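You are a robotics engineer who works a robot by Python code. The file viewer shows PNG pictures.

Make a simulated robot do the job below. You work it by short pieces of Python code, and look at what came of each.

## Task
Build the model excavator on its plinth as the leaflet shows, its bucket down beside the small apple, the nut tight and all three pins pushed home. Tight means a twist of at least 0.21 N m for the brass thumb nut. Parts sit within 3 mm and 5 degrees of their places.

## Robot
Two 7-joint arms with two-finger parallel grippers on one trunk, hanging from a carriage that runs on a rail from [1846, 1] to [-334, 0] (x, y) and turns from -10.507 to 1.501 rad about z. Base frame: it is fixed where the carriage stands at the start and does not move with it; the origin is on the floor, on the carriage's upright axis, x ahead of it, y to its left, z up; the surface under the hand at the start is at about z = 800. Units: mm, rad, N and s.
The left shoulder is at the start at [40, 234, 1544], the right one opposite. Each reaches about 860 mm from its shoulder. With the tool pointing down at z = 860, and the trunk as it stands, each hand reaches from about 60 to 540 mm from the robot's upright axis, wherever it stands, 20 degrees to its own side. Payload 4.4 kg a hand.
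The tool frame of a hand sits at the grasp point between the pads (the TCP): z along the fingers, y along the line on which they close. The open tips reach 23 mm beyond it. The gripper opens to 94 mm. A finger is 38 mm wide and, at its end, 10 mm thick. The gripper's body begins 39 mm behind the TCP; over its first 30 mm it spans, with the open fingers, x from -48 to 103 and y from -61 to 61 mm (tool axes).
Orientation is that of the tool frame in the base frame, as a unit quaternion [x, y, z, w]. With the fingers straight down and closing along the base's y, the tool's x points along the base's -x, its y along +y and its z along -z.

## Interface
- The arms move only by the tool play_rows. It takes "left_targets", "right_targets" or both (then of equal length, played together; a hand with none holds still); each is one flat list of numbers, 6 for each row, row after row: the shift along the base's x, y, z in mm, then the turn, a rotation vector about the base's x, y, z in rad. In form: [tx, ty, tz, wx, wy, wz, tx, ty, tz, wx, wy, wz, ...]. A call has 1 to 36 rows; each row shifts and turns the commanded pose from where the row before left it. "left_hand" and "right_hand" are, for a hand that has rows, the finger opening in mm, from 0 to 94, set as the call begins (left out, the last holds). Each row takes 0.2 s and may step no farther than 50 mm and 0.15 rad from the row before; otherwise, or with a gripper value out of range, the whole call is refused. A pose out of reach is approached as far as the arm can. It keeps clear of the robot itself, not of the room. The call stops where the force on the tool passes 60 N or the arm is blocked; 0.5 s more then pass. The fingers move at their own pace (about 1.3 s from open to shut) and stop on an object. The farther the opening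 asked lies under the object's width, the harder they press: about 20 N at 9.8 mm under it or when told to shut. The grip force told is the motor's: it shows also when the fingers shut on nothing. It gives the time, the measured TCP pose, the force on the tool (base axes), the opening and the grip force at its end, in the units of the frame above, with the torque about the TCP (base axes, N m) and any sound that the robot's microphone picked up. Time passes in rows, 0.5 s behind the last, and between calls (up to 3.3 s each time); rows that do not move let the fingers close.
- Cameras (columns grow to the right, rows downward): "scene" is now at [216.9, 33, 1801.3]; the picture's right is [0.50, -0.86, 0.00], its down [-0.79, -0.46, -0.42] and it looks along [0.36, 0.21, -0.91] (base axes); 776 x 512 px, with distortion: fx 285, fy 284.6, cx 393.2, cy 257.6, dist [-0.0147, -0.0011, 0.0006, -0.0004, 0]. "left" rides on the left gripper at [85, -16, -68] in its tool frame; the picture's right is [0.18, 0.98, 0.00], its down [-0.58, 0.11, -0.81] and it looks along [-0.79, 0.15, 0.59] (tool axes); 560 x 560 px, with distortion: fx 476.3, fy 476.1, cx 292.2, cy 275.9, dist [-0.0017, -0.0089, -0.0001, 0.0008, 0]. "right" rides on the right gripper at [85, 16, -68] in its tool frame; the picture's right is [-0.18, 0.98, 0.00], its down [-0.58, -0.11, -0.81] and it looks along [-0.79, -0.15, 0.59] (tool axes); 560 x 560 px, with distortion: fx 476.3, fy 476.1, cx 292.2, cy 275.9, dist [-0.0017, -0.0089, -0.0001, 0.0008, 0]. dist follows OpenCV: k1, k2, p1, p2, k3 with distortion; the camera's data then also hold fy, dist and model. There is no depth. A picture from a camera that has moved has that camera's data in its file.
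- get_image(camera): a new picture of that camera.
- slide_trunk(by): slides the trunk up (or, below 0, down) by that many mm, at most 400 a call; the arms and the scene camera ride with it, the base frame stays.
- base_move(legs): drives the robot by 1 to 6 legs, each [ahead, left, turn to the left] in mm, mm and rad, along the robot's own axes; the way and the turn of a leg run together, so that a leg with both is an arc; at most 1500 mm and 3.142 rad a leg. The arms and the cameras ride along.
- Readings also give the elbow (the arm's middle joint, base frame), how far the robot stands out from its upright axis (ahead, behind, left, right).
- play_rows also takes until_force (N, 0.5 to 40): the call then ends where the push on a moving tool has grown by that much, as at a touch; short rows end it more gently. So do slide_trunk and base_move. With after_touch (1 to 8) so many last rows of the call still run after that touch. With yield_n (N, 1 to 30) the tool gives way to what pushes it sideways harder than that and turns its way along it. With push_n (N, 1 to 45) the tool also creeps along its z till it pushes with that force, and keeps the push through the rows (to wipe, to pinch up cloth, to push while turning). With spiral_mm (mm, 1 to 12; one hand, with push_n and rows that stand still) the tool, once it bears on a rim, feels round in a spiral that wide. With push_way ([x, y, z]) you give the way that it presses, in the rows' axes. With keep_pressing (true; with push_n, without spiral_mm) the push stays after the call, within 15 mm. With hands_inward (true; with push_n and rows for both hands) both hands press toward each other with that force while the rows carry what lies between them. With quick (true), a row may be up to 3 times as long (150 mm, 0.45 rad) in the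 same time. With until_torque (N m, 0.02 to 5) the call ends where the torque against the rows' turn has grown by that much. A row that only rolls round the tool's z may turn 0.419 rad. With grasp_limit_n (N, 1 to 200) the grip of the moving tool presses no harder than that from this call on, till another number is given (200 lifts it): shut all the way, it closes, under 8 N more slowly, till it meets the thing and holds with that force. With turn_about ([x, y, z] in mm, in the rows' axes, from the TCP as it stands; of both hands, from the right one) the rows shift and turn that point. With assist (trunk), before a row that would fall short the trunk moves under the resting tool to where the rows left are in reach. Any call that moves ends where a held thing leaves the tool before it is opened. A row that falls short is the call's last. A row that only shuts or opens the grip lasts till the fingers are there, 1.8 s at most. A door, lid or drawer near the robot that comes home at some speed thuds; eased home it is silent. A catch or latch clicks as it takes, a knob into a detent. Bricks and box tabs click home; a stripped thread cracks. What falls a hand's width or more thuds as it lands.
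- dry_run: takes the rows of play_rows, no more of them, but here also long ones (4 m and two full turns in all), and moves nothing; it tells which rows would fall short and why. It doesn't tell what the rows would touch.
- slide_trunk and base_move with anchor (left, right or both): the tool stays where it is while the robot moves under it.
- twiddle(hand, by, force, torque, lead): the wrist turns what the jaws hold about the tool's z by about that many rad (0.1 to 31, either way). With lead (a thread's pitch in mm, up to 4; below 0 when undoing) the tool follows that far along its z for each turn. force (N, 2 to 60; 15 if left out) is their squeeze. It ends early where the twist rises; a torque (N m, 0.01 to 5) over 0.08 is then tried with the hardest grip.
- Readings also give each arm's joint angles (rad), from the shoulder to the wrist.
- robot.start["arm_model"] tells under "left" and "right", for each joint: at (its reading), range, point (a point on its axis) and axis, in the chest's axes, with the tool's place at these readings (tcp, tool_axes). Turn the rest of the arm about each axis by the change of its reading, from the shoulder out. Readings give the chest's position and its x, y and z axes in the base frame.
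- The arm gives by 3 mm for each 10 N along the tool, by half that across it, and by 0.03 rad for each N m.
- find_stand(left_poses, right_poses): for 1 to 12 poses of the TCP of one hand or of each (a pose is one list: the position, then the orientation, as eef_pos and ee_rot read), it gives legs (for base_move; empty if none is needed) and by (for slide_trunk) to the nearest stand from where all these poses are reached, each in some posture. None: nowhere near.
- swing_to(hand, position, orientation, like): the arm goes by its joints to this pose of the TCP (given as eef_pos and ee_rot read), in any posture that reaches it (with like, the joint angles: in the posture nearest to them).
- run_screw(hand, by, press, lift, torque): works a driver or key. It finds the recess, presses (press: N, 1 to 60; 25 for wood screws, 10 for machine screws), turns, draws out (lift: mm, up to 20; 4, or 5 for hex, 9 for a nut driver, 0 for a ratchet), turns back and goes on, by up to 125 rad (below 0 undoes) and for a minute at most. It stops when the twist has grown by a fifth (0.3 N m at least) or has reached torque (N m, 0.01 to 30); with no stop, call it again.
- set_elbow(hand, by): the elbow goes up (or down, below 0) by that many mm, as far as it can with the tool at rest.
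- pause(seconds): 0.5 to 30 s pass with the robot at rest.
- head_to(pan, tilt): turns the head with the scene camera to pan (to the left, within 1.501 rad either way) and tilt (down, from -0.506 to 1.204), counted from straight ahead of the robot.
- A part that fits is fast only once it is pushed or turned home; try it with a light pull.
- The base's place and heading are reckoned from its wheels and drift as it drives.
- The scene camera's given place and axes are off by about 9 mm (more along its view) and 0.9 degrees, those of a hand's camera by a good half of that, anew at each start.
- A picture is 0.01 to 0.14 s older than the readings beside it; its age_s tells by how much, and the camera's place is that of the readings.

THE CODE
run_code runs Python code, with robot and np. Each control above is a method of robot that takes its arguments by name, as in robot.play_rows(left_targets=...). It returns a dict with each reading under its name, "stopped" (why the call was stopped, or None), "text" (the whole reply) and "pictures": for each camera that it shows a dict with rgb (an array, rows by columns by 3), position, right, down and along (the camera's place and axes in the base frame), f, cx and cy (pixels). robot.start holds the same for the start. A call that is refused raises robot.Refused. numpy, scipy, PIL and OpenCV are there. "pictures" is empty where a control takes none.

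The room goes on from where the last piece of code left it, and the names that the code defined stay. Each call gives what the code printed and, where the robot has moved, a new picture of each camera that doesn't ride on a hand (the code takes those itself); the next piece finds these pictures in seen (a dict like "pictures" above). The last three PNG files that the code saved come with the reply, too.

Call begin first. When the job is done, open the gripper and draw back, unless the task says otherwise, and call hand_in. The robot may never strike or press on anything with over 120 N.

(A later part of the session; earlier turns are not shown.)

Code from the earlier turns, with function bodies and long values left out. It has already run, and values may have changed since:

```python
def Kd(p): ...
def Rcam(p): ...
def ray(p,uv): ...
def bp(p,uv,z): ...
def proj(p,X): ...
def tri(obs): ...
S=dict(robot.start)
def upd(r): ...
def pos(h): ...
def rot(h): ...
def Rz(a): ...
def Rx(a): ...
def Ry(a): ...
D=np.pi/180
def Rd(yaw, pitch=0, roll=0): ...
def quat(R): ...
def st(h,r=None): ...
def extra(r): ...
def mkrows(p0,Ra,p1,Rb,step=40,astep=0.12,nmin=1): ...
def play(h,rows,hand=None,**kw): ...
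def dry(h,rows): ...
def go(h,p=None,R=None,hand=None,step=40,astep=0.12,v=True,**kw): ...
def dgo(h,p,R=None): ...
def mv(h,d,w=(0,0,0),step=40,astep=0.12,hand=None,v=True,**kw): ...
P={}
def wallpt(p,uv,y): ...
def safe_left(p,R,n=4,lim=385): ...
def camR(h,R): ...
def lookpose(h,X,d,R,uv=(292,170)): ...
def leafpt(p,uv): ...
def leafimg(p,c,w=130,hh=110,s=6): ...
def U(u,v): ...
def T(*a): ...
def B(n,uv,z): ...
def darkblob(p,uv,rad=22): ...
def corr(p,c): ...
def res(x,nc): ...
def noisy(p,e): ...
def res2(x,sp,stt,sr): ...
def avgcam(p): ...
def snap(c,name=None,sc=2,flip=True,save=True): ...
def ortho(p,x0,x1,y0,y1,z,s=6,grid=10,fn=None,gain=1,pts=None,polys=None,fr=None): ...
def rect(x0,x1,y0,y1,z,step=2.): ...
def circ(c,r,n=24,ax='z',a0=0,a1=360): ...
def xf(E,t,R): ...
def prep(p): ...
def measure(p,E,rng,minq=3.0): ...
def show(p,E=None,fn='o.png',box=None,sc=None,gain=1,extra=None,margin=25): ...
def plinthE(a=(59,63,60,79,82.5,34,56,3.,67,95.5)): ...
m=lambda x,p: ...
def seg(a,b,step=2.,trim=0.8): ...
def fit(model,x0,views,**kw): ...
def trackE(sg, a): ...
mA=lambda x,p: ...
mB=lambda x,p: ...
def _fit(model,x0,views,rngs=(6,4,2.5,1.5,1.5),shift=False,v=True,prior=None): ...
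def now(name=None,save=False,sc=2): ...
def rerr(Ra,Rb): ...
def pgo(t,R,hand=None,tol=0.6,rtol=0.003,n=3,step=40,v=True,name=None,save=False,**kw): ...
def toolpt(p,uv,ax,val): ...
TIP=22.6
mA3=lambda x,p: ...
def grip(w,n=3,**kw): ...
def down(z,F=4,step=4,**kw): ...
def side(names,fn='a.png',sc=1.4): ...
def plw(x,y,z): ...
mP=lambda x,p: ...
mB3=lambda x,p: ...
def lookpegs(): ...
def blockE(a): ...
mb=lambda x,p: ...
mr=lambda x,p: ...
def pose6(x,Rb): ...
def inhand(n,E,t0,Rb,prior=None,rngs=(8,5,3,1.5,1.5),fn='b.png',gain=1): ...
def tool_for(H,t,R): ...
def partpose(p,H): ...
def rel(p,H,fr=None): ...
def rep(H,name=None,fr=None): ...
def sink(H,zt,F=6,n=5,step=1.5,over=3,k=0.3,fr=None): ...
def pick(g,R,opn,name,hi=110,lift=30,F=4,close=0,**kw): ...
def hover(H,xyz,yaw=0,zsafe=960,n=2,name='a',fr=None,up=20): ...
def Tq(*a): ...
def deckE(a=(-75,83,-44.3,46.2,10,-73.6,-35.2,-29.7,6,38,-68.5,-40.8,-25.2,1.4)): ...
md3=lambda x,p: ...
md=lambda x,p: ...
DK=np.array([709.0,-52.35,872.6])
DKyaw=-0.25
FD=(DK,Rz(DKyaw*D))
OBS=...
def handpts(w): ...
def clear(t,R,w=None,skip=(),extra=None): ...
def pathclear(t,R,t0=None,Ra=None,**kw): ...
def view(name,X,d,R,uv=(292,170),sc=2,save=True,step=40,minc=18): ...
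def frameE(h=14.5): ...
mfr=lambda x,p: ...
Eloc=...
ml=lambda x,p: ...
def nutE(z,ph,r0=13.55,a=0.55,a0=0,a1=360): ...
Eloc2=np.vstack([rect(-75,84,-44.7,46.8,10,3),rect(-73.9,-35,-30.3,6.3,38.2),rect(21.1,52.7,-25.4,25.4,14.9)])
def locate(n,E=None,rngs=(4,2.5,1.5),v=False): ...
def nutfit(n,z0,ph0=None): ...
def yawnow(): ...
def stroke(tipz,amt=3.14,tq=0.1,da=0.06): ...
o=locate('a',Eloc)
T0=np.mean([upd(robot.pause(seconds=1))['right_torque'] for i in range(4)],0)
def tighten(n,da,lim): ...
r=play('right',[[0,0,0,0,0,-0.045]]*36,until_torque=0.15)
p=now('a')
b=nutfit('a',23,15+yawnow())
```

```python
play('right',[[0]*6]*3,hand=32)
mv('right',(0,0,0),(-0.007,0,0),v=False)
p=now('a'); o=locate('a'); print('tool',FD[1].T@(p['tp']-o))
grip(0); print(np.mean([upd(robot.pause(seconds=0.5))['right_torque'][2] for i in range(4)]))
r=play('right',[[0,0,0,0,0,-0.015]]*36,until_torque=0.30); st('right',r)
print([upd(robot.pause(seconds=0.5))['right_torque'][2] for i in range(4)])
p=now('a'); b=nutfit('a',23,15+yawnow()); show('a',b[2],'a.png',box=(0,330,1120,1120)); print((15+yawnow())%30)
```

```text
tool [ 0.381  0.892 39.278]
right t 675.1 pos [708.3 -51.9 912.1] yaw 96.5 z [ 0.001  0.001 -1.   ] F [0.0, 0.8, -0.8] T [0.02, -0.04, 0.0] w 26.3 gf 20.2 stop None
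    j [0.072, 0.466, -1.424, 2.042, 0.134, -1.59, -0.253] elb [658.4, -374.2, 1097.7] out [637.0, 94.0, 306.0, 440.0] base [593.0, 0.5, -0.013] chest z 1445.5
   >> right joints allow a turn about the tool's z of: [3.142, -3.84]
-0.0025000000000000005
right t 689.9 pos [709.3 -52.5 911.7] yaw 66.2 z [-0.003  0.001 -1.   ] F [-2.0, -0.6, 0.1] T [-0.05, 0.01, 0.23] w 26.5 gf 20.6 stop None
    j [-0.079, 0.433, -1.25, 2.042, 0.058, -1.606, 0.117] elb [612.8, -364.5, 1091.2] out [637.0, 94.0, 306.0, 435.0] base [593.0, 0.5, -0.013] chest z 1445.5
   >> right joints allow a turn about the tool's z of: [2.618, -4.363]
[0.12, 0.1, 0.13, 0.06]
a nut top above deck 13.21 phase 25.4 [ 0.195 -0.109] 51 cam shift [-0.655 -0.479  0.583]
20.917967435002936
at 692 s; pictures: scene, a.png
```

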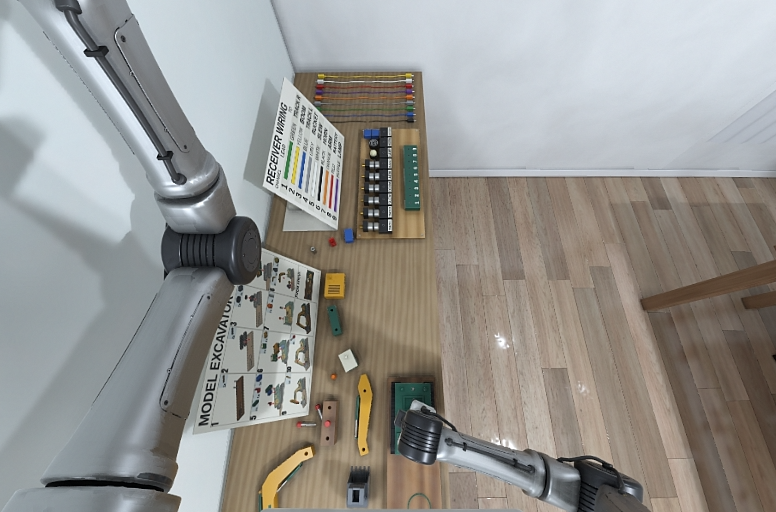

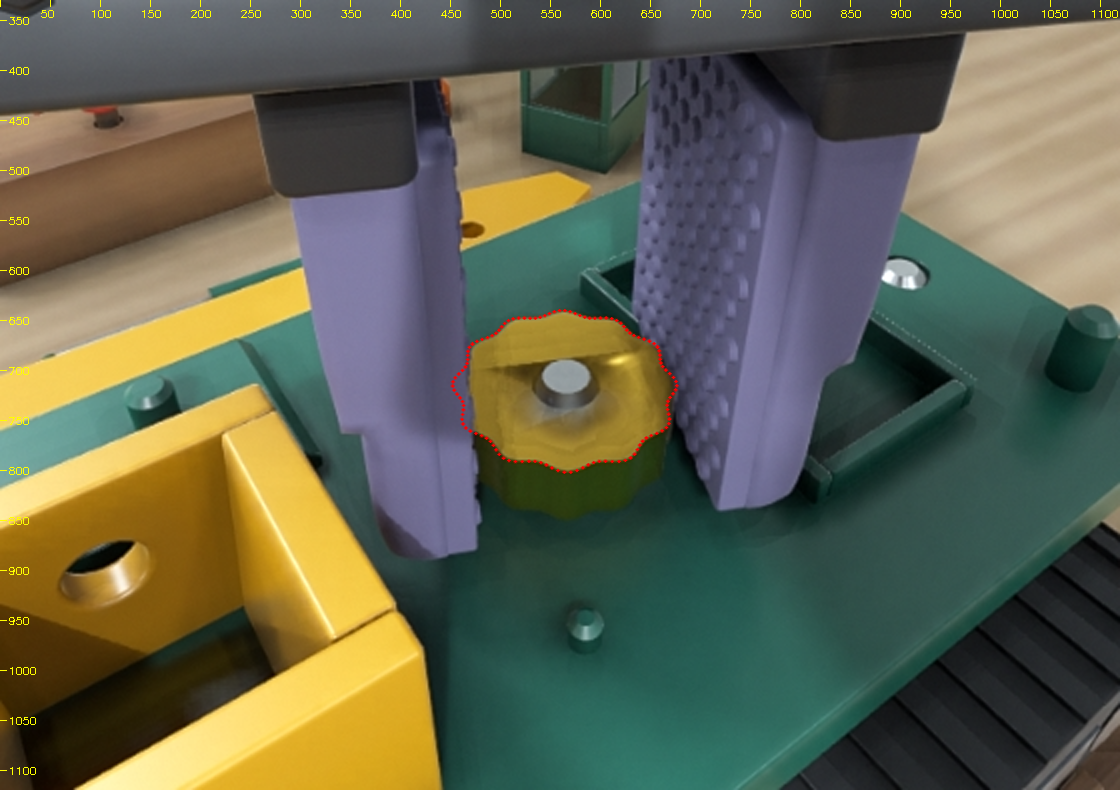

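```python
play('right',[[0]*6]*3,hand=32)
play('right',[[0,0,0,0,0,0.262]]*4)
p=now('a'); o=locate('a'); print('tool',FD[1].T@(p['tp']-o))
grip(0); print(np.mean([upd(robot.pause(seconds=0.5))['right_torque'][2] for i in range(4)]))
r=play('right',[[0,0,0,0,0,-0.022]]*36,until_torque=0.30); st('right',r)
print([upd(robot.pause(seconds=0.5))['right_torque'][2] for i in range(4)])
p=now('a'); b=nutfit('a',23,15+yawnow()); show('a',b[2],'a.png',box=(0,330,1120,1120)); print((15+yawnow())%30)
```

```text
tool [-0.399 -0.903 39.855]
right t 696.5 pos [709.1 -51.9 912.3] yaw 125.6 z [ 0. -0. -1.] F [1.3, 0.4, -0.3] T [-0.02, 0.02, 0.02] w 26.6 gf 19.9 stop None
    j [0.202, 0.476, -1.574, 2.044, 0.199, -1.567, -0.628] elb [698.5, -378.7, 1103.8] out [637.0, 94.0, 306.0, 438.0] base [593.0, 0.5, -0.013] chest z 1445.5
   >> right joints allow a turn about the tool's z of: [3.665, -3.316]
0.0425
right t 708.8 pos [709.  -51.8 912.3] yaw 80.8 z [ 0.     0.003 -1.   ] F [0.4, 0.1, 0.1] T [0.0, -0.04, 0.21] w 27.1 gf 20.5 stop None
    j [-0.009, 0.454, -1.332, 2.046, 0.094, -1.595, -0.063] elb [635.0, -373.4, 1095.3] out [637.0, 94.0, 306.0, 440.0] base [593.0, 0.5, -0.013] chest z 1445.3
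   >> right joints allow a turn about the tool's z of: [2.793, -4.014]
[0.12, 0.08, 0.1, 0.1]
a nut top above deck 12.66 phase 14.9 [ 0.196 -0.079] 33 cam shift [-0.65   0.291 -0.14 ]
5.506577966519927
at 711 s; pictures: scene, a.png
```

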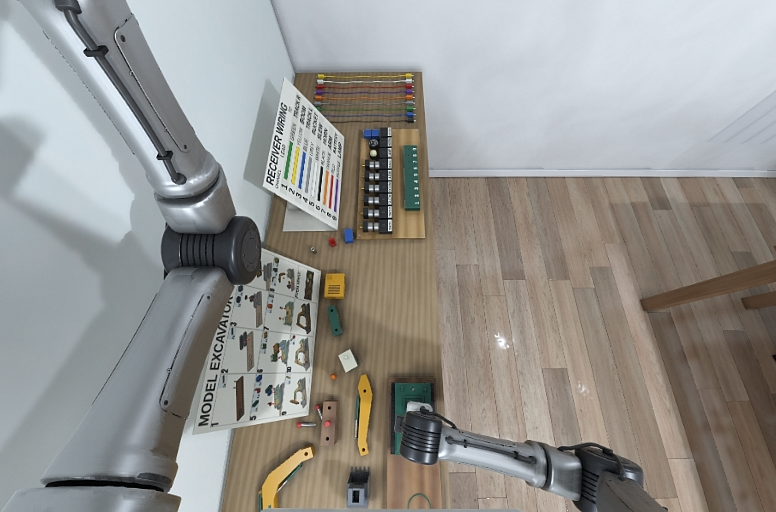

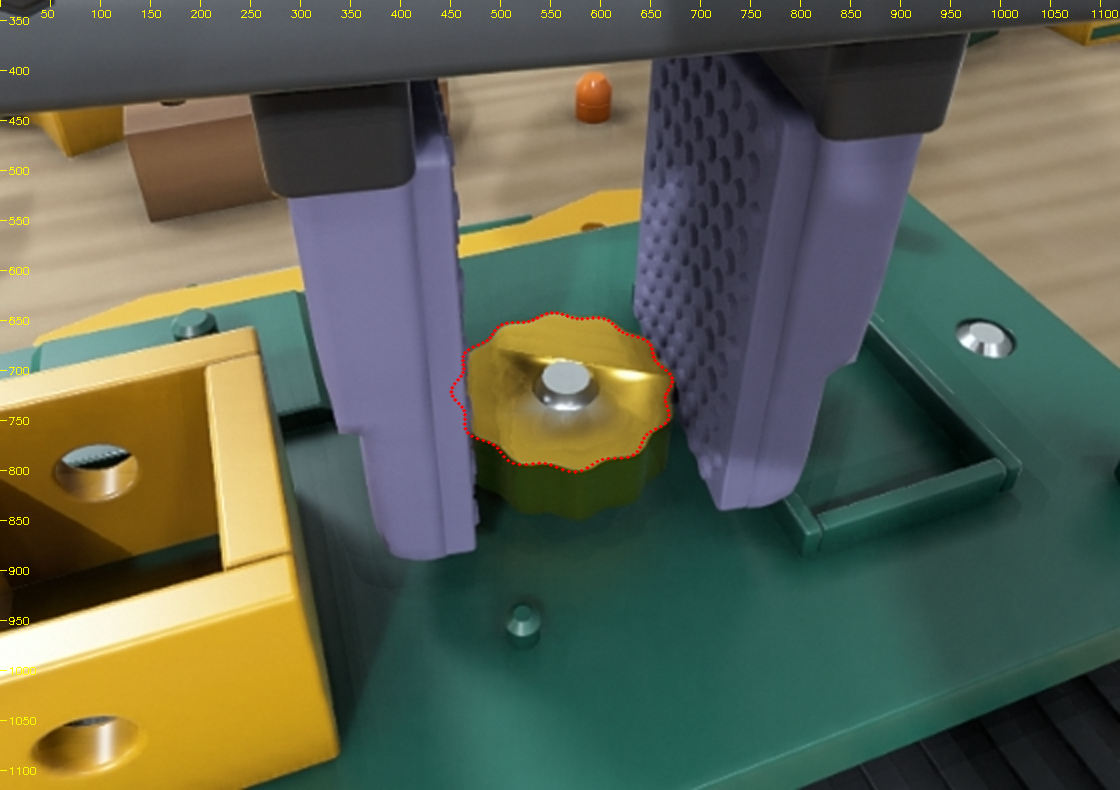

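```python
def regrip_nut(yaw_about=150,tipz=6.6):
    play('right',[[0]*6]*3,hand=32)
    p=now('a'); b=nutfit('a',23); ph=b[1][1]%30
    y=ph-15+30*round((yaw_about-(ph-15))/30)-1.0
    a=(y-yawnow())*D; n=int(np.ceil(abs(a)/0.25)); play('right',[[0,0,0,0,0,a/n]]*n,until_force=5)
    p=now('a'); o=locate('a'); e=o+[0,0,10+tipz+TIP]-p['tp']; play('right',[list(e*0.8)+[0,0,0]])
    play('right',[[0]*6]*3,hand=0)
    p=now('a'); b=nutfit('a',23,ph); o=locate('a'); print('yaw',yawnow(),'tool',FD[1].T@(p['tp']-o),S['right_grip_width'],'Tz0',np.mean([upd(robot.pause(seconds=0.5))['right_torque'][2] for i in range(4)]))
    return b[1][1]
ph=regrip_nut()
r=play('right',[[0,0,0,0,0,-0.02]]*25,until_torque=0.25); st('right',r)
p=now('a'); b=nutfit('a',23); show('a',b[2],'a.png',box=(300,500,850,950));
```

```text
a nut top above deck 12.72 phase 16.1 [ 0.489 -0.216] 88 cam shift [-0.64   0.058  0.116]
a nut top above deck 13.25 phase 16.0 [0.083 0.172] 61 cam shift [-0.258 -0.284  0.49 ]
yaw 150.45466668965605 tool [-1.316  1.264 38.803] 26.6 Tz0 0.022500000000000003
right t 721.1 pos [708.6 -52.6 911.6] yaw 146.8 z [ 0.004  0.001 -1.   ] F [-0.5, 1.1, -0.3] T [0.02, -0.05, -0.04] w 26.6 gf 20.0 stop stopped in row 4 (right hand): the torque grew by the amount asked; the commanded pose is now the measured one
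    j [0.305, 0.468, -1.693, 2.042, 0.244, -1.543, -0.897] elb [730.2, -375.9, 1113.6] out [637.0, 94.0, 306.0, 441.0] base [593.0, 0.5, -0.013] chest z 1446.0
   >> right joints allow a turn about the tool's z of: [4.014, -2.967]
   >> stopped in row 4 (right hand): the torque grew by the amount asked; the commanded pose is now the measured one
a nut top above deck 12.43 phase 15.1 [-0.214 -0.23 ] 57 cam shift [ 0.224 -0.163  0.749]
at 722 s; pictures: scene, a.png
```

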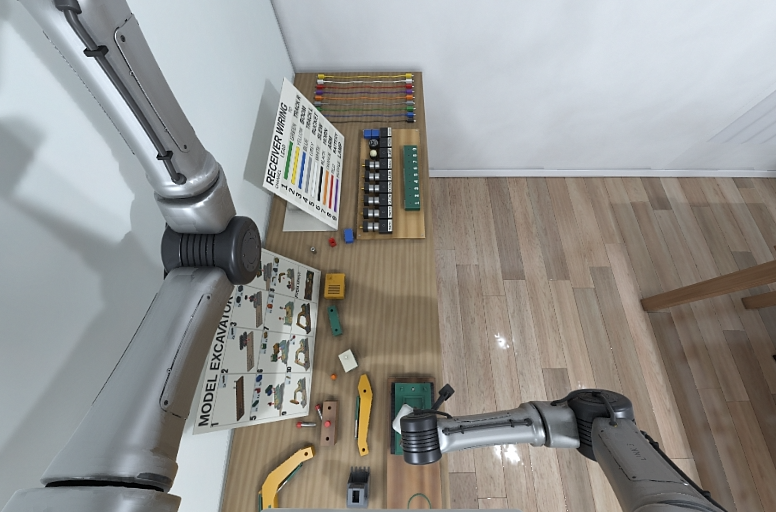

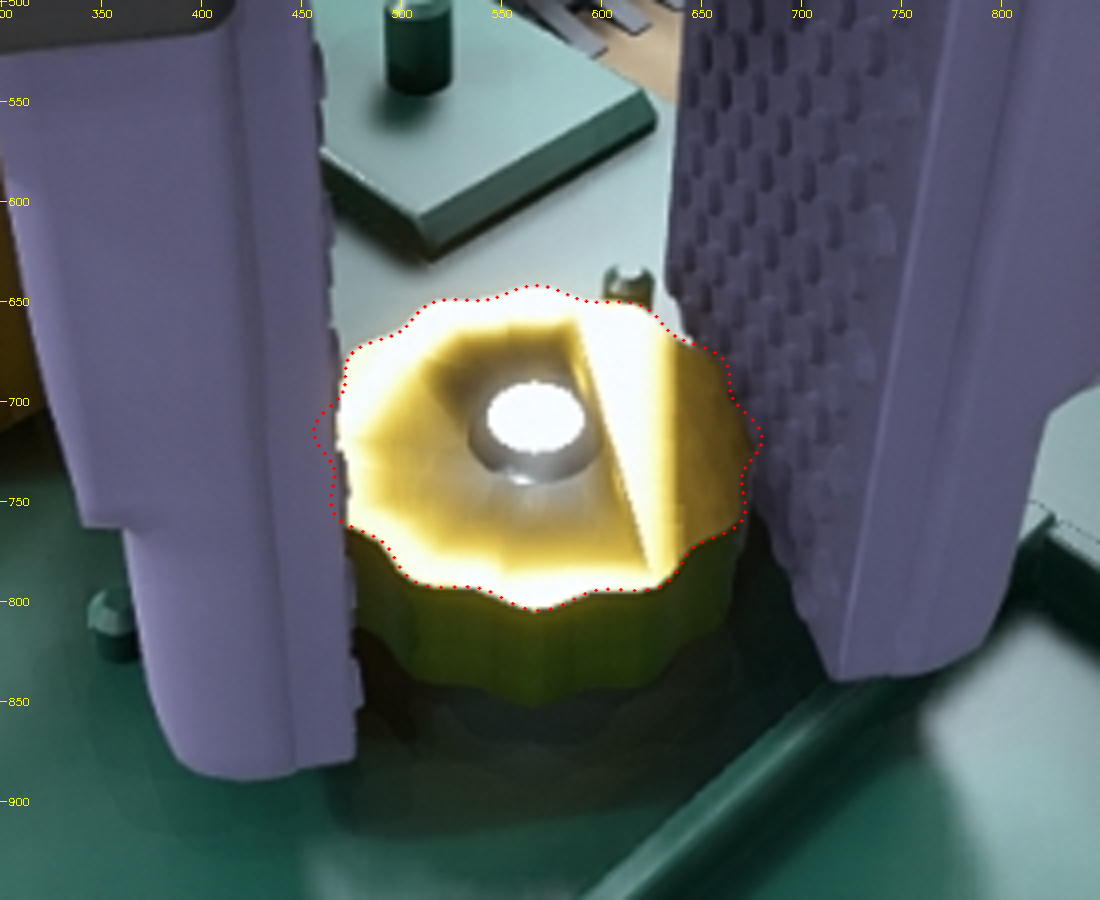

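```python
ph=regrip_nut()
r=play('right',[[0,0,0,0,0,-0.02]]*20,until_torque=0.29); st('right',r)
p=now('a'); b=nutfit('a',23)
play('right',[[0]*6]*3,hand=32)
mv('right',(0,0,30),step=5,v=False); mv('right',(0,0,50),v=False); grip(94,1)
view('m2',DK+[0,0,20],200,Rd(100,25),save=False); nutfit('m2',23)
show('m2',None,'a.png',box=(0,330,1120,1120));
```

```text
a nut top above deck 12.41 phase 14.6 [-0.255 -0.274] 89 cam shift [ 0.244 -0.181  0.788]
a nut top above deck 12.76 phase 14.6 [ 0.018 -0.096] 56 cam shift [-0.478 -0.159 -0.07 ]
yaw 148.6758851717275 tool [ 0.461 -0.501 40.293] 26.4 Tz0 0.0024999999999999996
right t 733.8 pos [709.1 -53.6 912.4] yaw 126.1 z [ 0.001 -0.003 -1.   ] F [-0.8, 0.6, 0.5] T [-0.01, 0.02, 0.1] w 27.0 gf 19.9 stop None
    j [0.204, 0.475, -1.574, 2.044, 0.201, -1.571, -0.637] elb [700.8, -377.2, 1109.1] out [637.0, 94.0, 306.0, 438.0] base [593.0, 0.5, -0.013] chest z 1446.0
   >> right joints allow a turn about the tool's z of: [3.665, -3.316]
a nut top above deck 12.73 phase 10.9 [ 0.055 -0.062] 75 cam shift [-0.355 -0.15  -0.145]
right t 739.0 pos [708.1 -53.7 994.4] yaw 125.8 z [ 0.004 -0.002 -1.   ] F [0.4, -0.2, -0.3] T [-0.01, 0.01, -0.02] w 93.7 gf 0.0 stop None
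    j [0.227, 0.468, -1.546, 2.281, 0.243, -1.813, -0.6] elb [710.1, -376.9, 1104.6] out [637.0, 94.0, 306.0, 437.0] base [593.0, 0.5, -0.013] chest z 1446.0
   >> right joints allow a turn about the tool's z of: [3.491, -3.491]
m2 [ 713.761 -126.152  946.029] (np.float64(32.4), 'deck')
m2 nut top above deck 13.05 phase 11.1 [ 0.16  -0.003] 97 cam shift [-0.562 -1.017 -0.491]
at 741 s; pictures: scene, a.png
```

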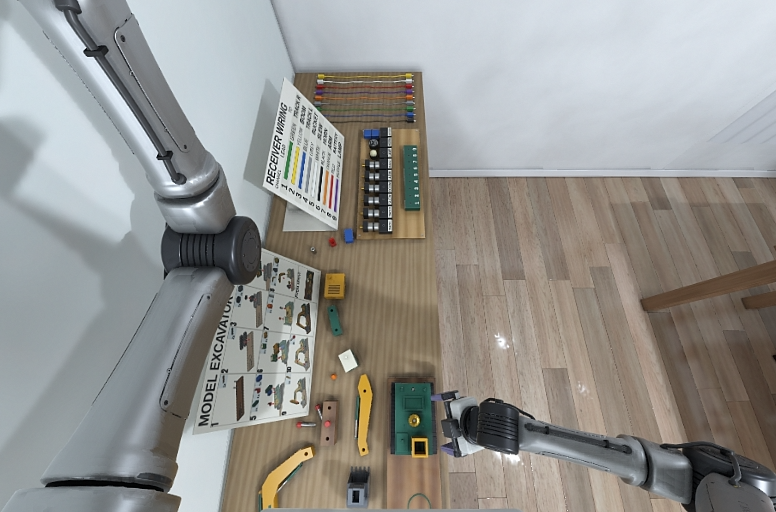

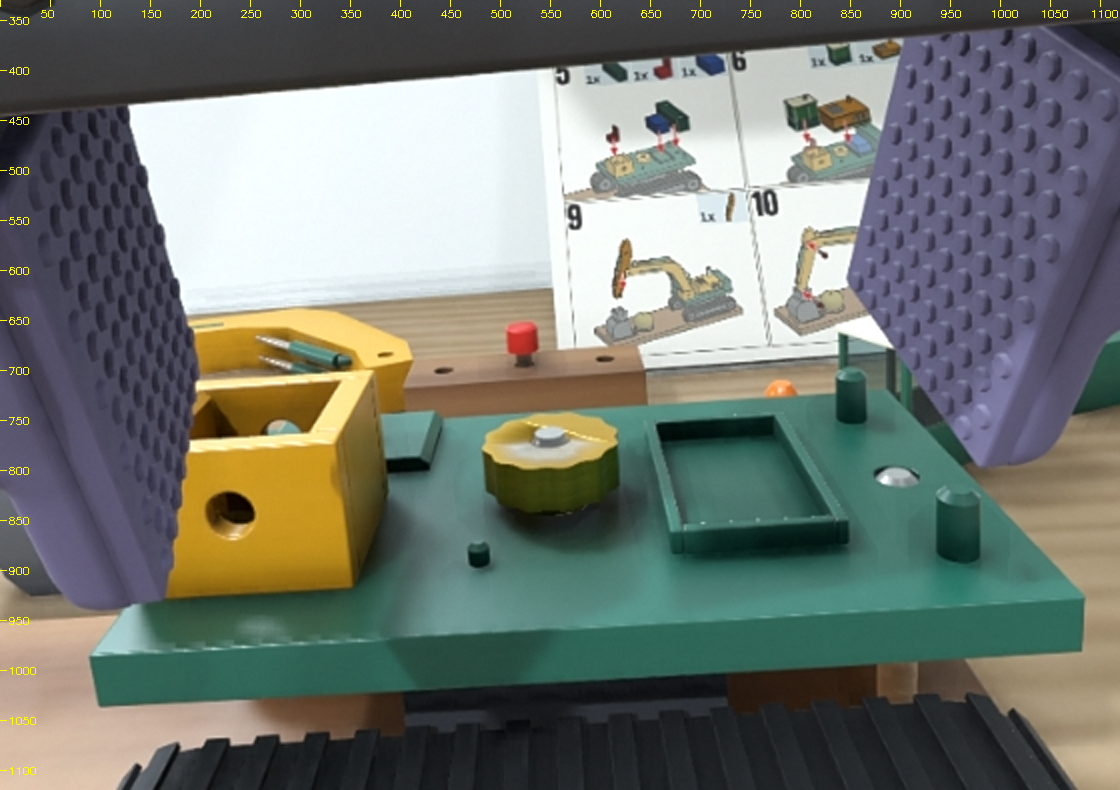

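```python
go('right',(750,-100,1060),Rd(90),v=False)
go('right',(900,30,1070),Rd(90),v=False)
r=upd(robot.slide_trunk(by=-90)); st('right',r)
view('w1',(920,175,830),270,Rd(100,-5))
view('w2',(930,175,830),260,Rd(100,-25))
view('w3',(930,175,830),260,Rd(45,-10))
```

```text
right t 745.7 pos [902.4  27.8 977.7] yaw 89.8 z [ 0.001  0.004 -1.   ] F [0.0, -0.1, -0.6] T [-0.02, 0.0, 0.03] w 93.7 gf 0.1 stop None
    j [0.787, 0.243, -1.466, 1.995, 0.831, -1.765, 0.056] elb [894.5, -297.3, 1096.5] out [637.0, 94.0, 306.0, 357.0] base [593.1, 0.5, -0.013] chest z 1355.8
w1 [915.129  96.644 972.331] (np.float64(79.8), 'deck')
w2 [917.895 149.623 979.231] (np.float64(78.4), 'cab')
w3 [877.912 144.358 970.679] (np.float64(72.4), 'cab')
at 751 s; pictures: scene, w1.png, w2.png, w3.png
```

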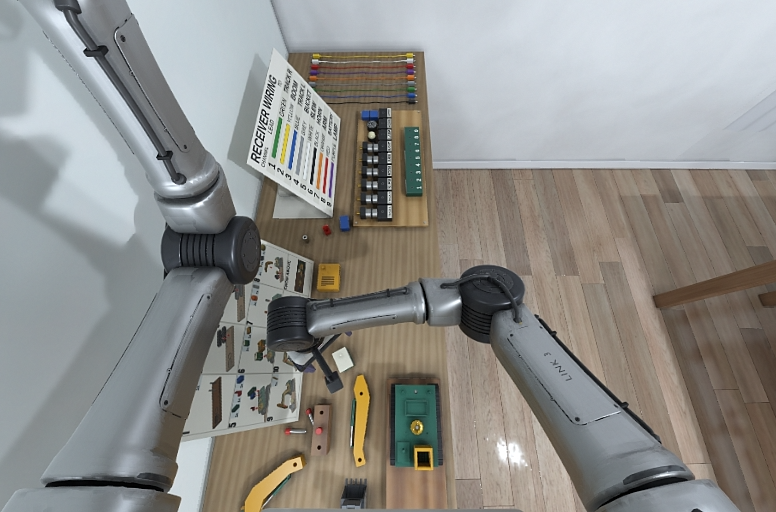

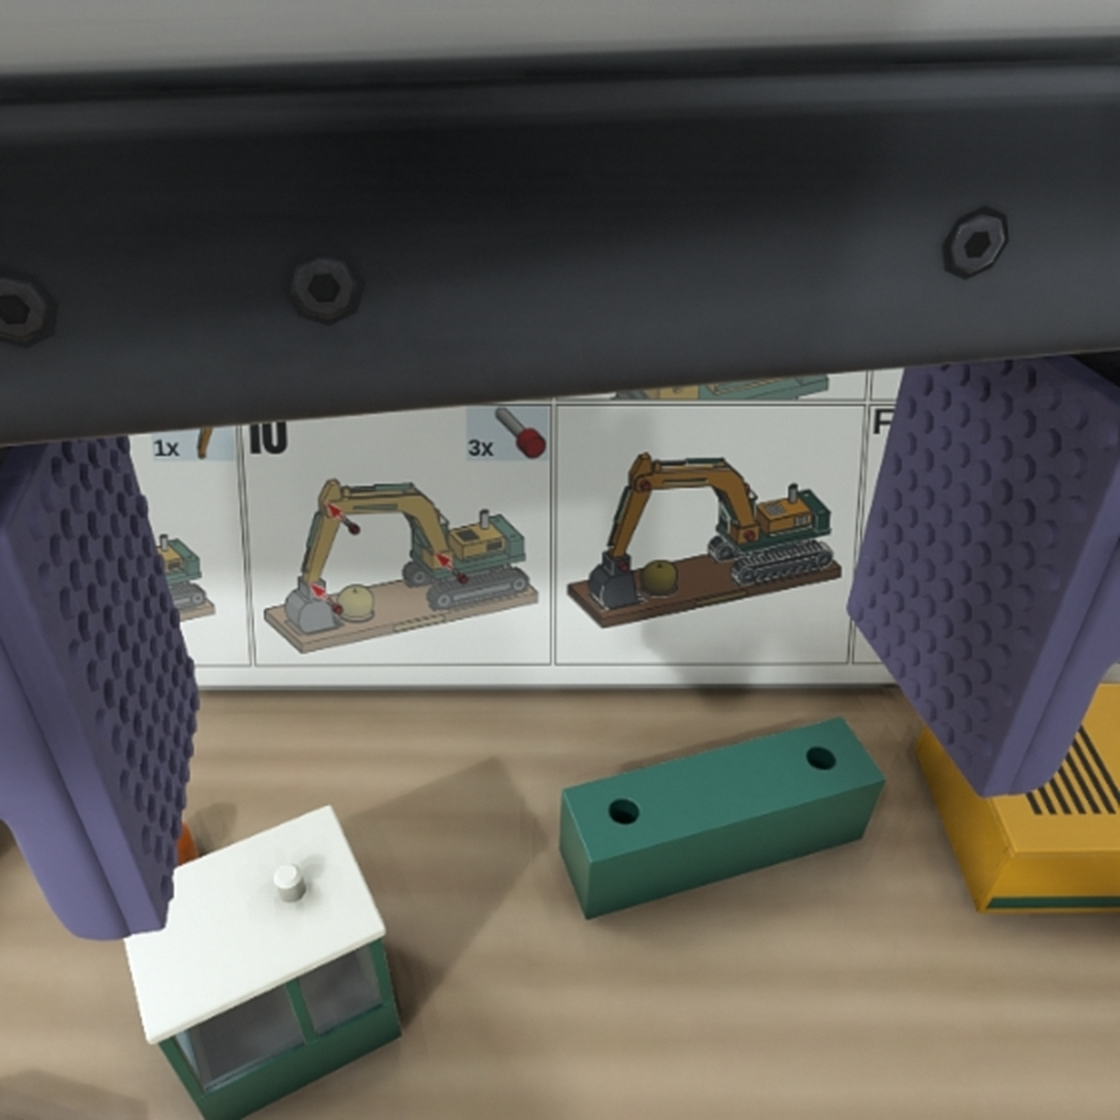

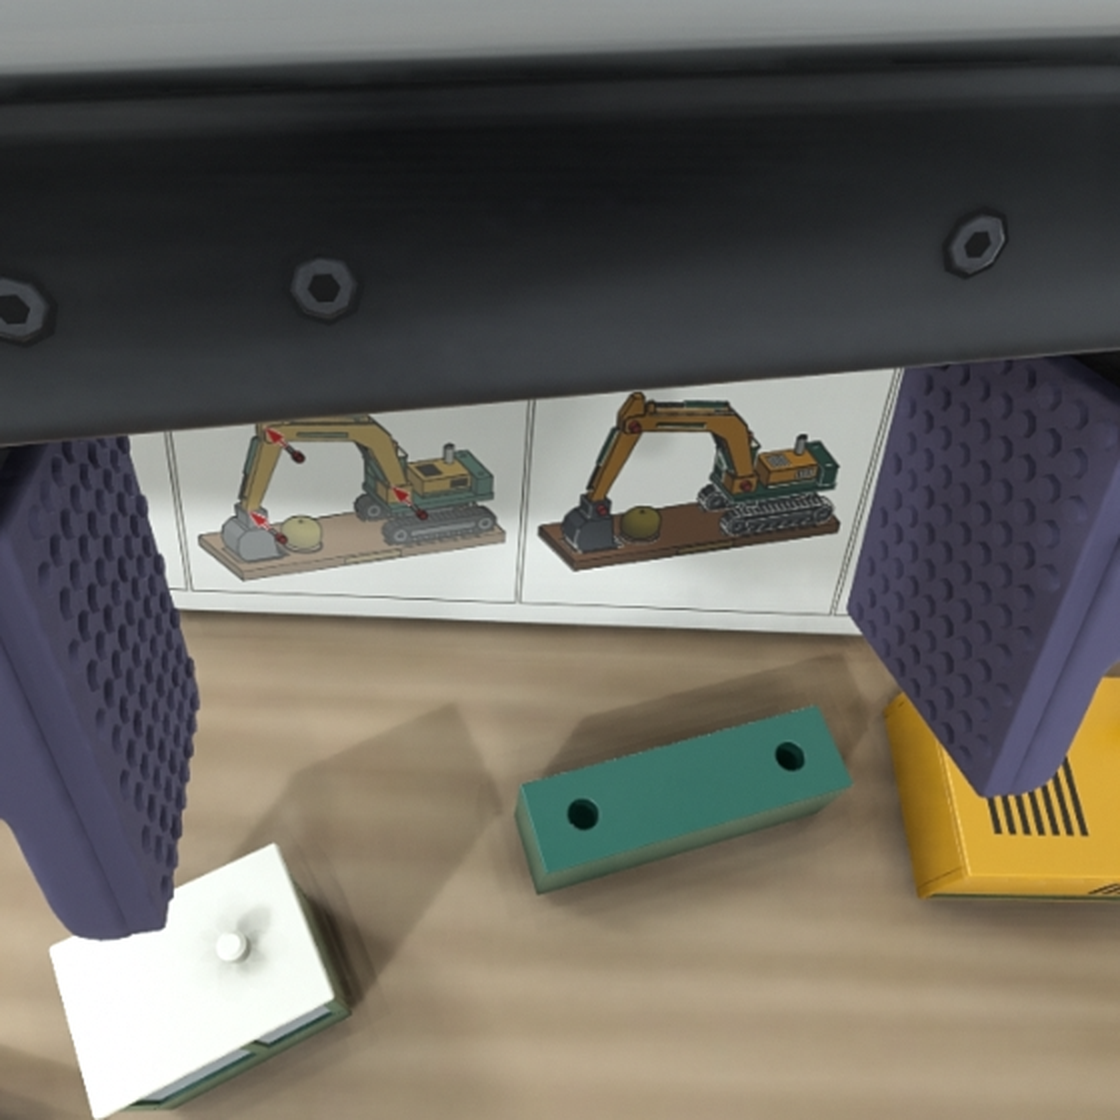

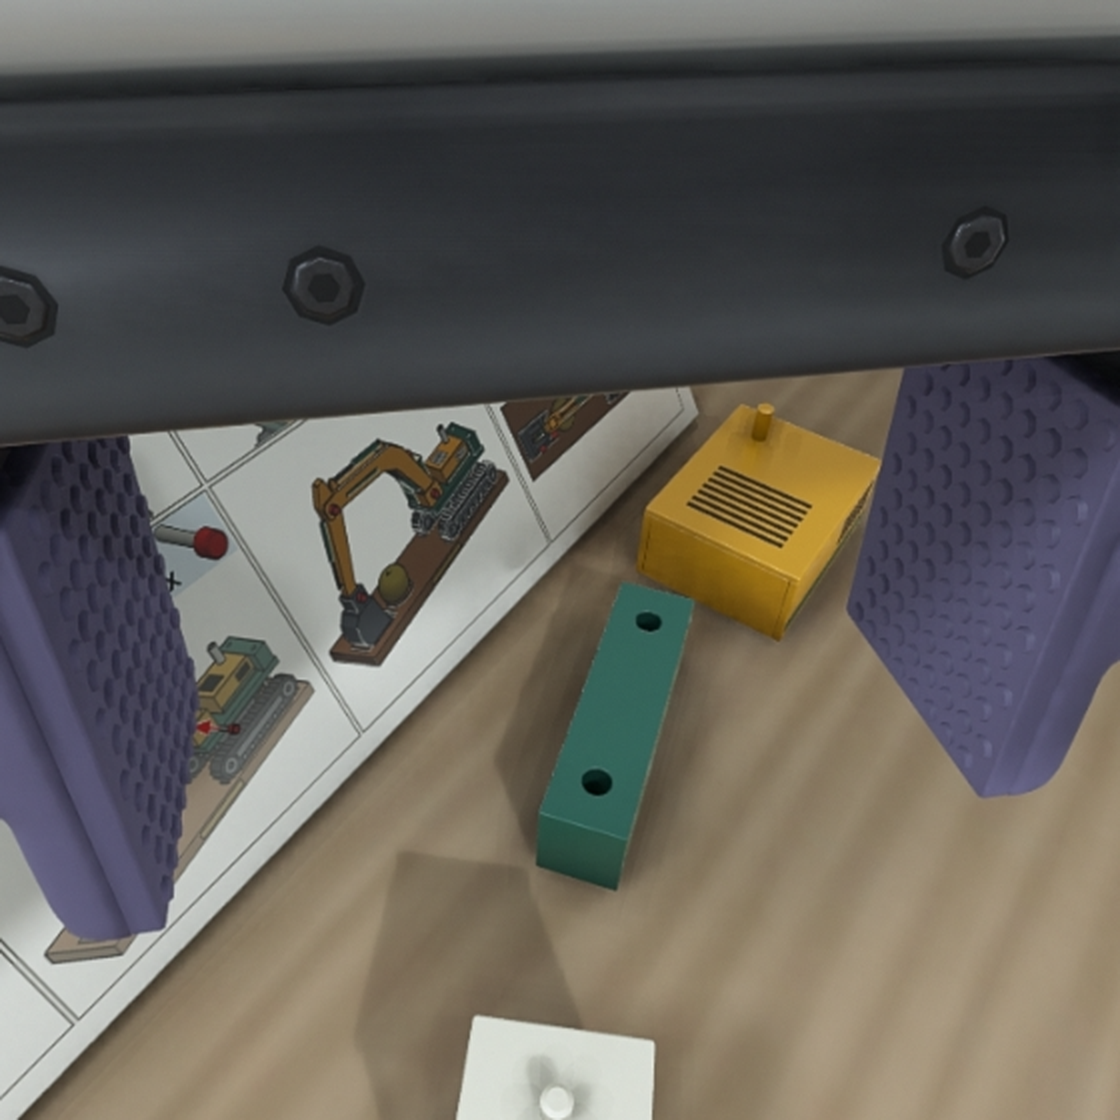

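```python
h1=T('w1',(624,811),'w2',(583,814),'w3',(597,781)); h2=T('w1',(821,758),'w2',(790,755),'w3',(649,621))
cs=[T('w1',(563,790),'w2',(522,785),'w3',(539,813)),T('w1',(590,861),'w2',(546,872),'w3',(627,839)),T('w1',(885,777),'w2',(851,783),'w3',(693,599)),T('w1',(843,717),'w2',(815,706),'w3',(622,584))]
T('w1',(359,0+686) ,'w2',(359,619)); print(bp(P['w1'],U(400,687),800.6),bp(P['w1'],U(800,686),800.6))
c=(h1+h2)/2; yc=np.degrees(np.arctan2(*(h2-h1)[[1,0]])); print([ (Rz(yc*D).T@(q-c)).round(1) for q in cs])
def cwE(a):
    x0,x1,y0,y1,h=a
    return np.vstack([rect(x0,x1,y0,y1,h),circ((30,0,h),4.45,20),circ((-30,0,h),4.45,20)])
mc=lambda x,p: xf(cwE(x[3:]),np.r_[x[:2],800.6],Rz(x[2]*D))
xc=fit(mc,[c[0],c[1],yc,-44,44,-13,13,c[2]-800.6],['w1','w2','w3'],shift=True,rngs=(4,2,1.5))
show('w1',mc(xc,0),'a.png');
```

```text
[937.332 164.874 832.073] [1.7, 0.4, 1.5]
[994.499 182.142 831.83 ] [1.7, 0.7, 1.0]
[921.314 172.526 830.724] [1.6, 0.7, 1.4]
[927.524 149.845 832.217] [2.0, 0.8, 1.4]
[1010.388  175.072  832.211] [1.3, 0.4, 1.1]
[1004.39   197.466  830.52 ] [0.5, 0.1, 0.6]
[864.787 223.97  816.971] [12.9, 14.0]
[867.213 235.964 800.6  ] [1005.543  235.513  800.6  ]
[array([-43. ,  12. ,  -1.2]), array([-43.6, -11.6,   0.3]), array([ 43. , -11.4,   0.3]), array([43.8, 11.8, -1.4])]
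fit [966.471 174.672  16.694 -43.712  43.256 -12.388  11.508  29.81 ] n 457 inl 0.81 med 0.18 ('shifts', [[0.52, 0.08, 0.37], [-0.28, 0.19, -0.09], [-0.24, -0.28, -0.28]])
at 751 s; pictures: a.png
```

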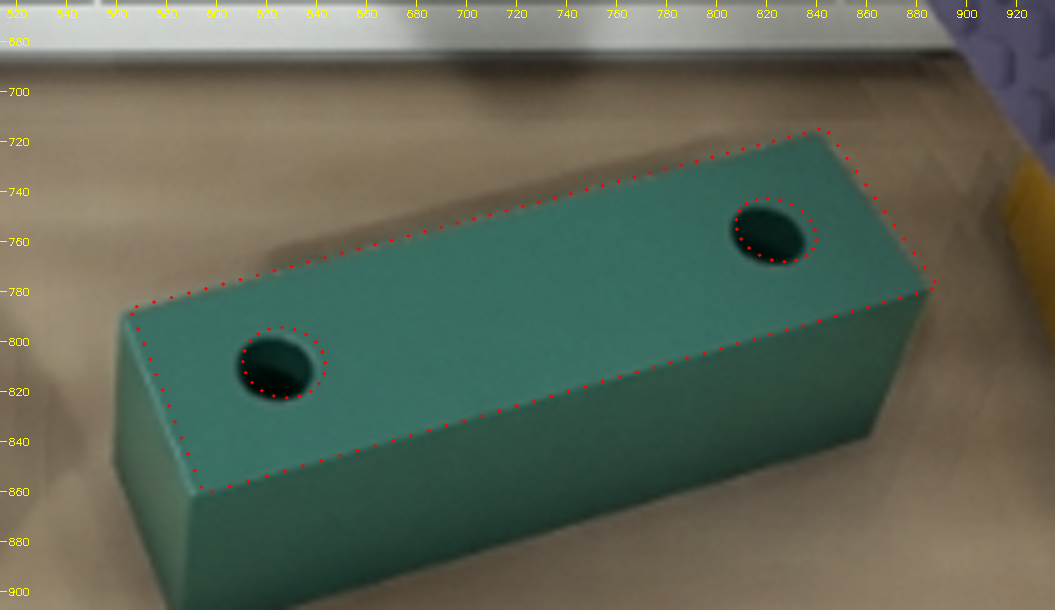

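```python
Lb=np.array([0,234,803.])
g=np.array([966.4,174.3,836.0])
for y in(16.7,196.7): print(y,clear(g,Rd(y),36,skip=('cw','table')),clear(g+[0,0,100],Rd(y),36,skip=('cw','table')))
go('right',(950,100,975),Rd(110),hand=36,v=False)
print(pathclear(g+[0,0,90],Rd(196.7)))
p=pick(g,Rd(196.7),36,'cw',hi=90,lift=30)
if p: 
    Ec=np.vstack([cwE((-43.5,43.5,-12,12,30)),seg((43.5,-12,0),(43.5,12,0)),seg((43.5,-12,0),(43.5,-12,30)),seg((43.5,12,0),(43.5,12,30))])
    Hc=inhand('cw',Ec,[0,0,35.4],Rd(180).T,prior=[.01,.3,.3,.3,.3,.3])
```

```text
16.7 (np.float64(3.0), 'cab') (np.float64(54.3), 'cab')
196.7 (np.float64(7.4), 'cab') (np.float64(54.0), 'leaf')
(np.float64(47.1), 'cab')
  err [-0.62  0.43  0.4 ] [-0.2  6.7  0.3] mrad
  err [-1.6   1.18 -0.32] [ 0.  -4.2  0.6] mrad
  err [-0.34 -0.49 -0.67] [-0.6 -3.   0.5] mrad
right t 767.8 pos [967.1 175.  837. ] yaw -163.3 z [-0.     0.002 -1.   ] F [-0.1, 0.4, -0.1] T [-0.02, -0.03, -0.03] w 23.8 gf 20.7 stop None
    j [1.019, -0.276, -2.025, 1.049, 1.211, -1.087, -1.908] elb [926.6, -108.4, 1158.7] out [637.0, 94.0, 306.0, 305.0] base [593.0, 0.5, -0.013] chest z 1355.2
   >> right joints allow a turn about the tool's z of: [5.061, -1.047]
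at grip [0.343 0.576 0.664]
F [1.0, -0.2, -0.5] [0.02, 0.03, 0.0] w 23.8
fit [-0.356 -0.182 36.203  0.263 -0.357 -0.13 ] n 135 inl 0.75 med 0.27
at 770 s; pictures: scene, b.png
```

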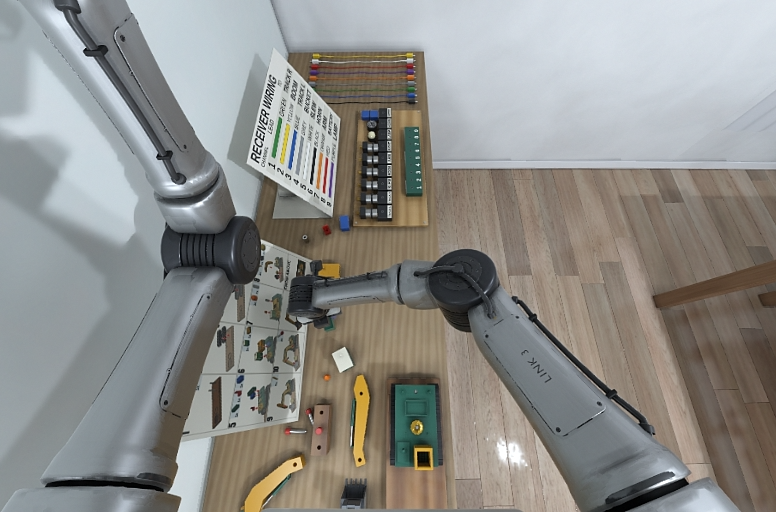

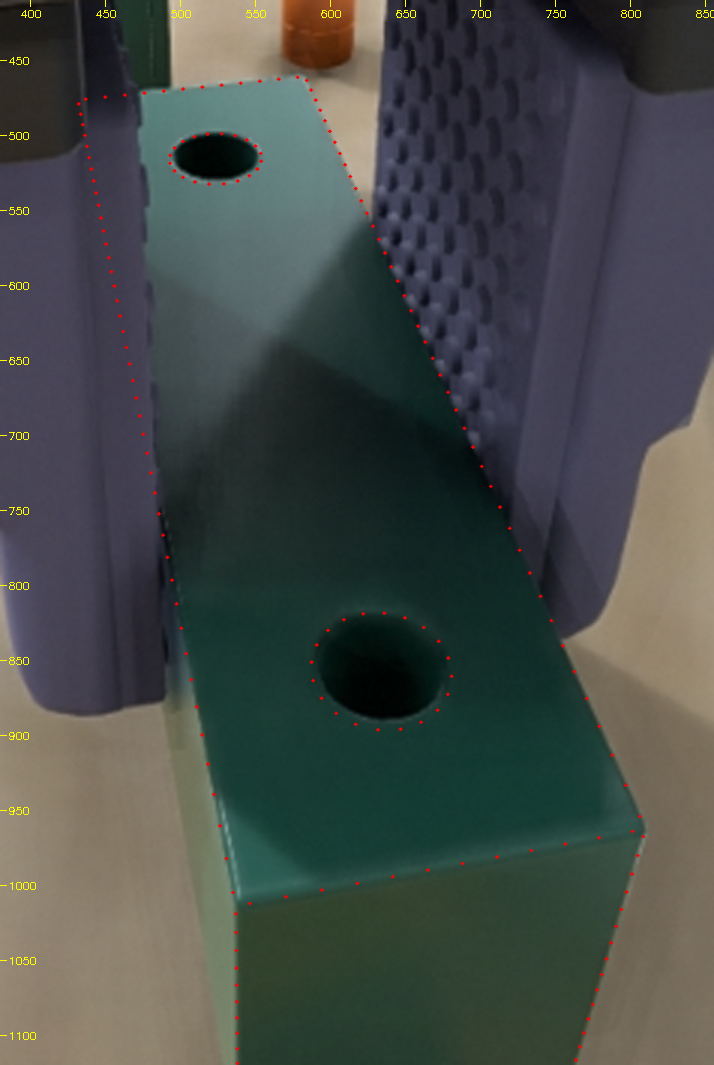

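```python
del OBS['cw']
Hc=(np.array([-0.3,0,36.1]),Rd(180).T)
mv('right',(0,-15,45),step=15,v=False)
go('right',(930,60,930),Rd(150),step=25,v=False)
r=upd(robot.slide_trunk(by=90))
p=hover(Hc,(70,0,29),yaw=-90,fr=FD,zsafe=975)
def vis(H,n='a',E=None):
    p=now(n); o=locate(n,E,v=True); a,b=rel(p,H,(o,FD[1])); print('by sight',a.round(2),b.round(2),'cam shift',(o-DK).round(2)); return a,o
a,o=vis(Hc); show('a',xf(Eloc2,o,FD[1]),'a.png',box=(0,330,1120,1120));
```

```text
err [-0.35 -0.47 -0.56] [ 3.  -0.4  0.1] mrad
fit [708.781 -53.093 872.274] n 82 inl 0.57 med 0.47 
by sight [70.61  1.05 29.88] [ -0.16  -0.13 -90.01] cam shift [-0.22 -0.74 -0.33]
at 782 s; pictures: scene, a.png
```

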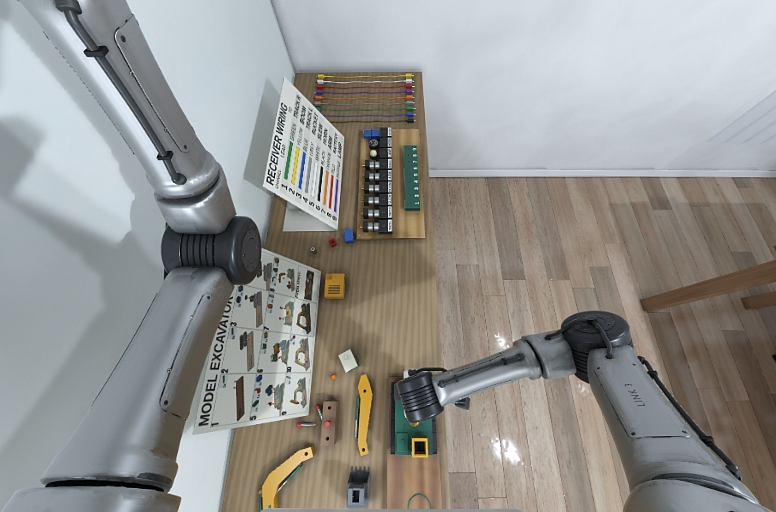

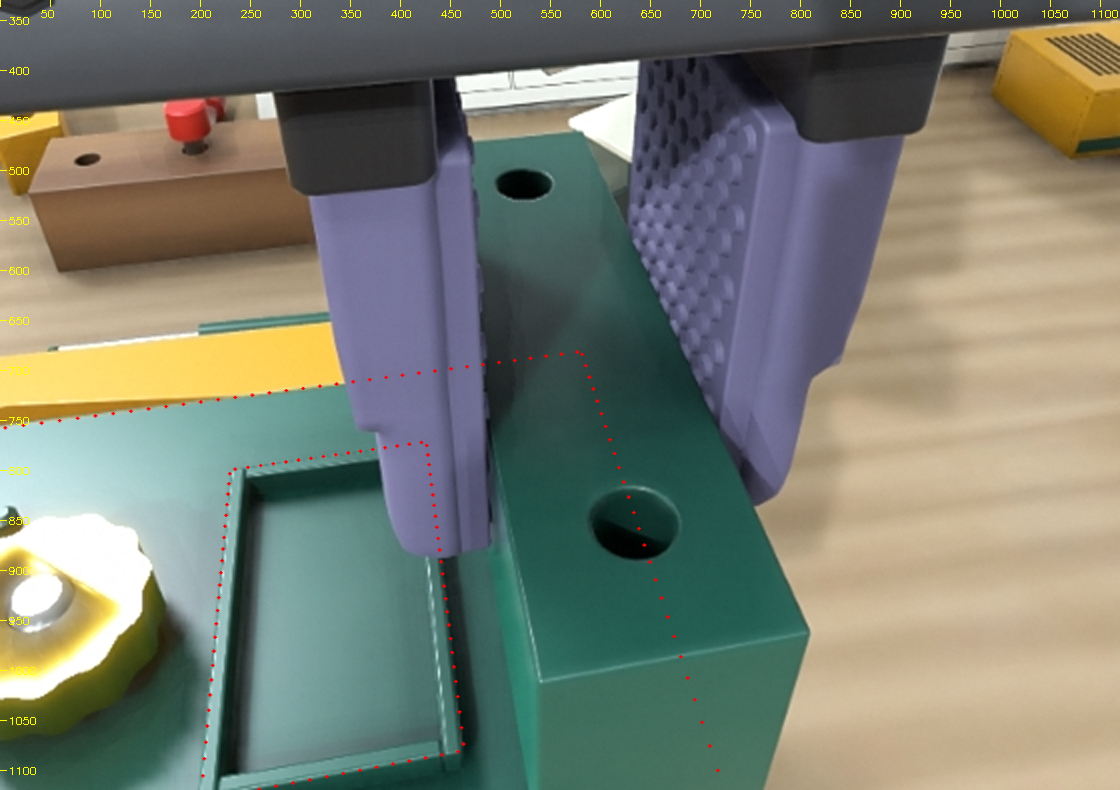

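```python
DK=np.array([708.85,-52.8,872.6]); FD=(DK,Rz(DKyaw*D))
mv('right',(-0.5,-0.9,0),v=False)
p=sink(Hc,10,F=4,n=3,step=1.0,over=2,fr=FD)
side(['cw','a'])
```

```text
stopped part [70.32  0.05  9.29] rot [ -0.06  -0.04 -89.96] F [-0.2, 1.0, 0.2] T [0.01, -0.03, 0.0] w 23.8
at 789 s; pictures: scene, a.png
```

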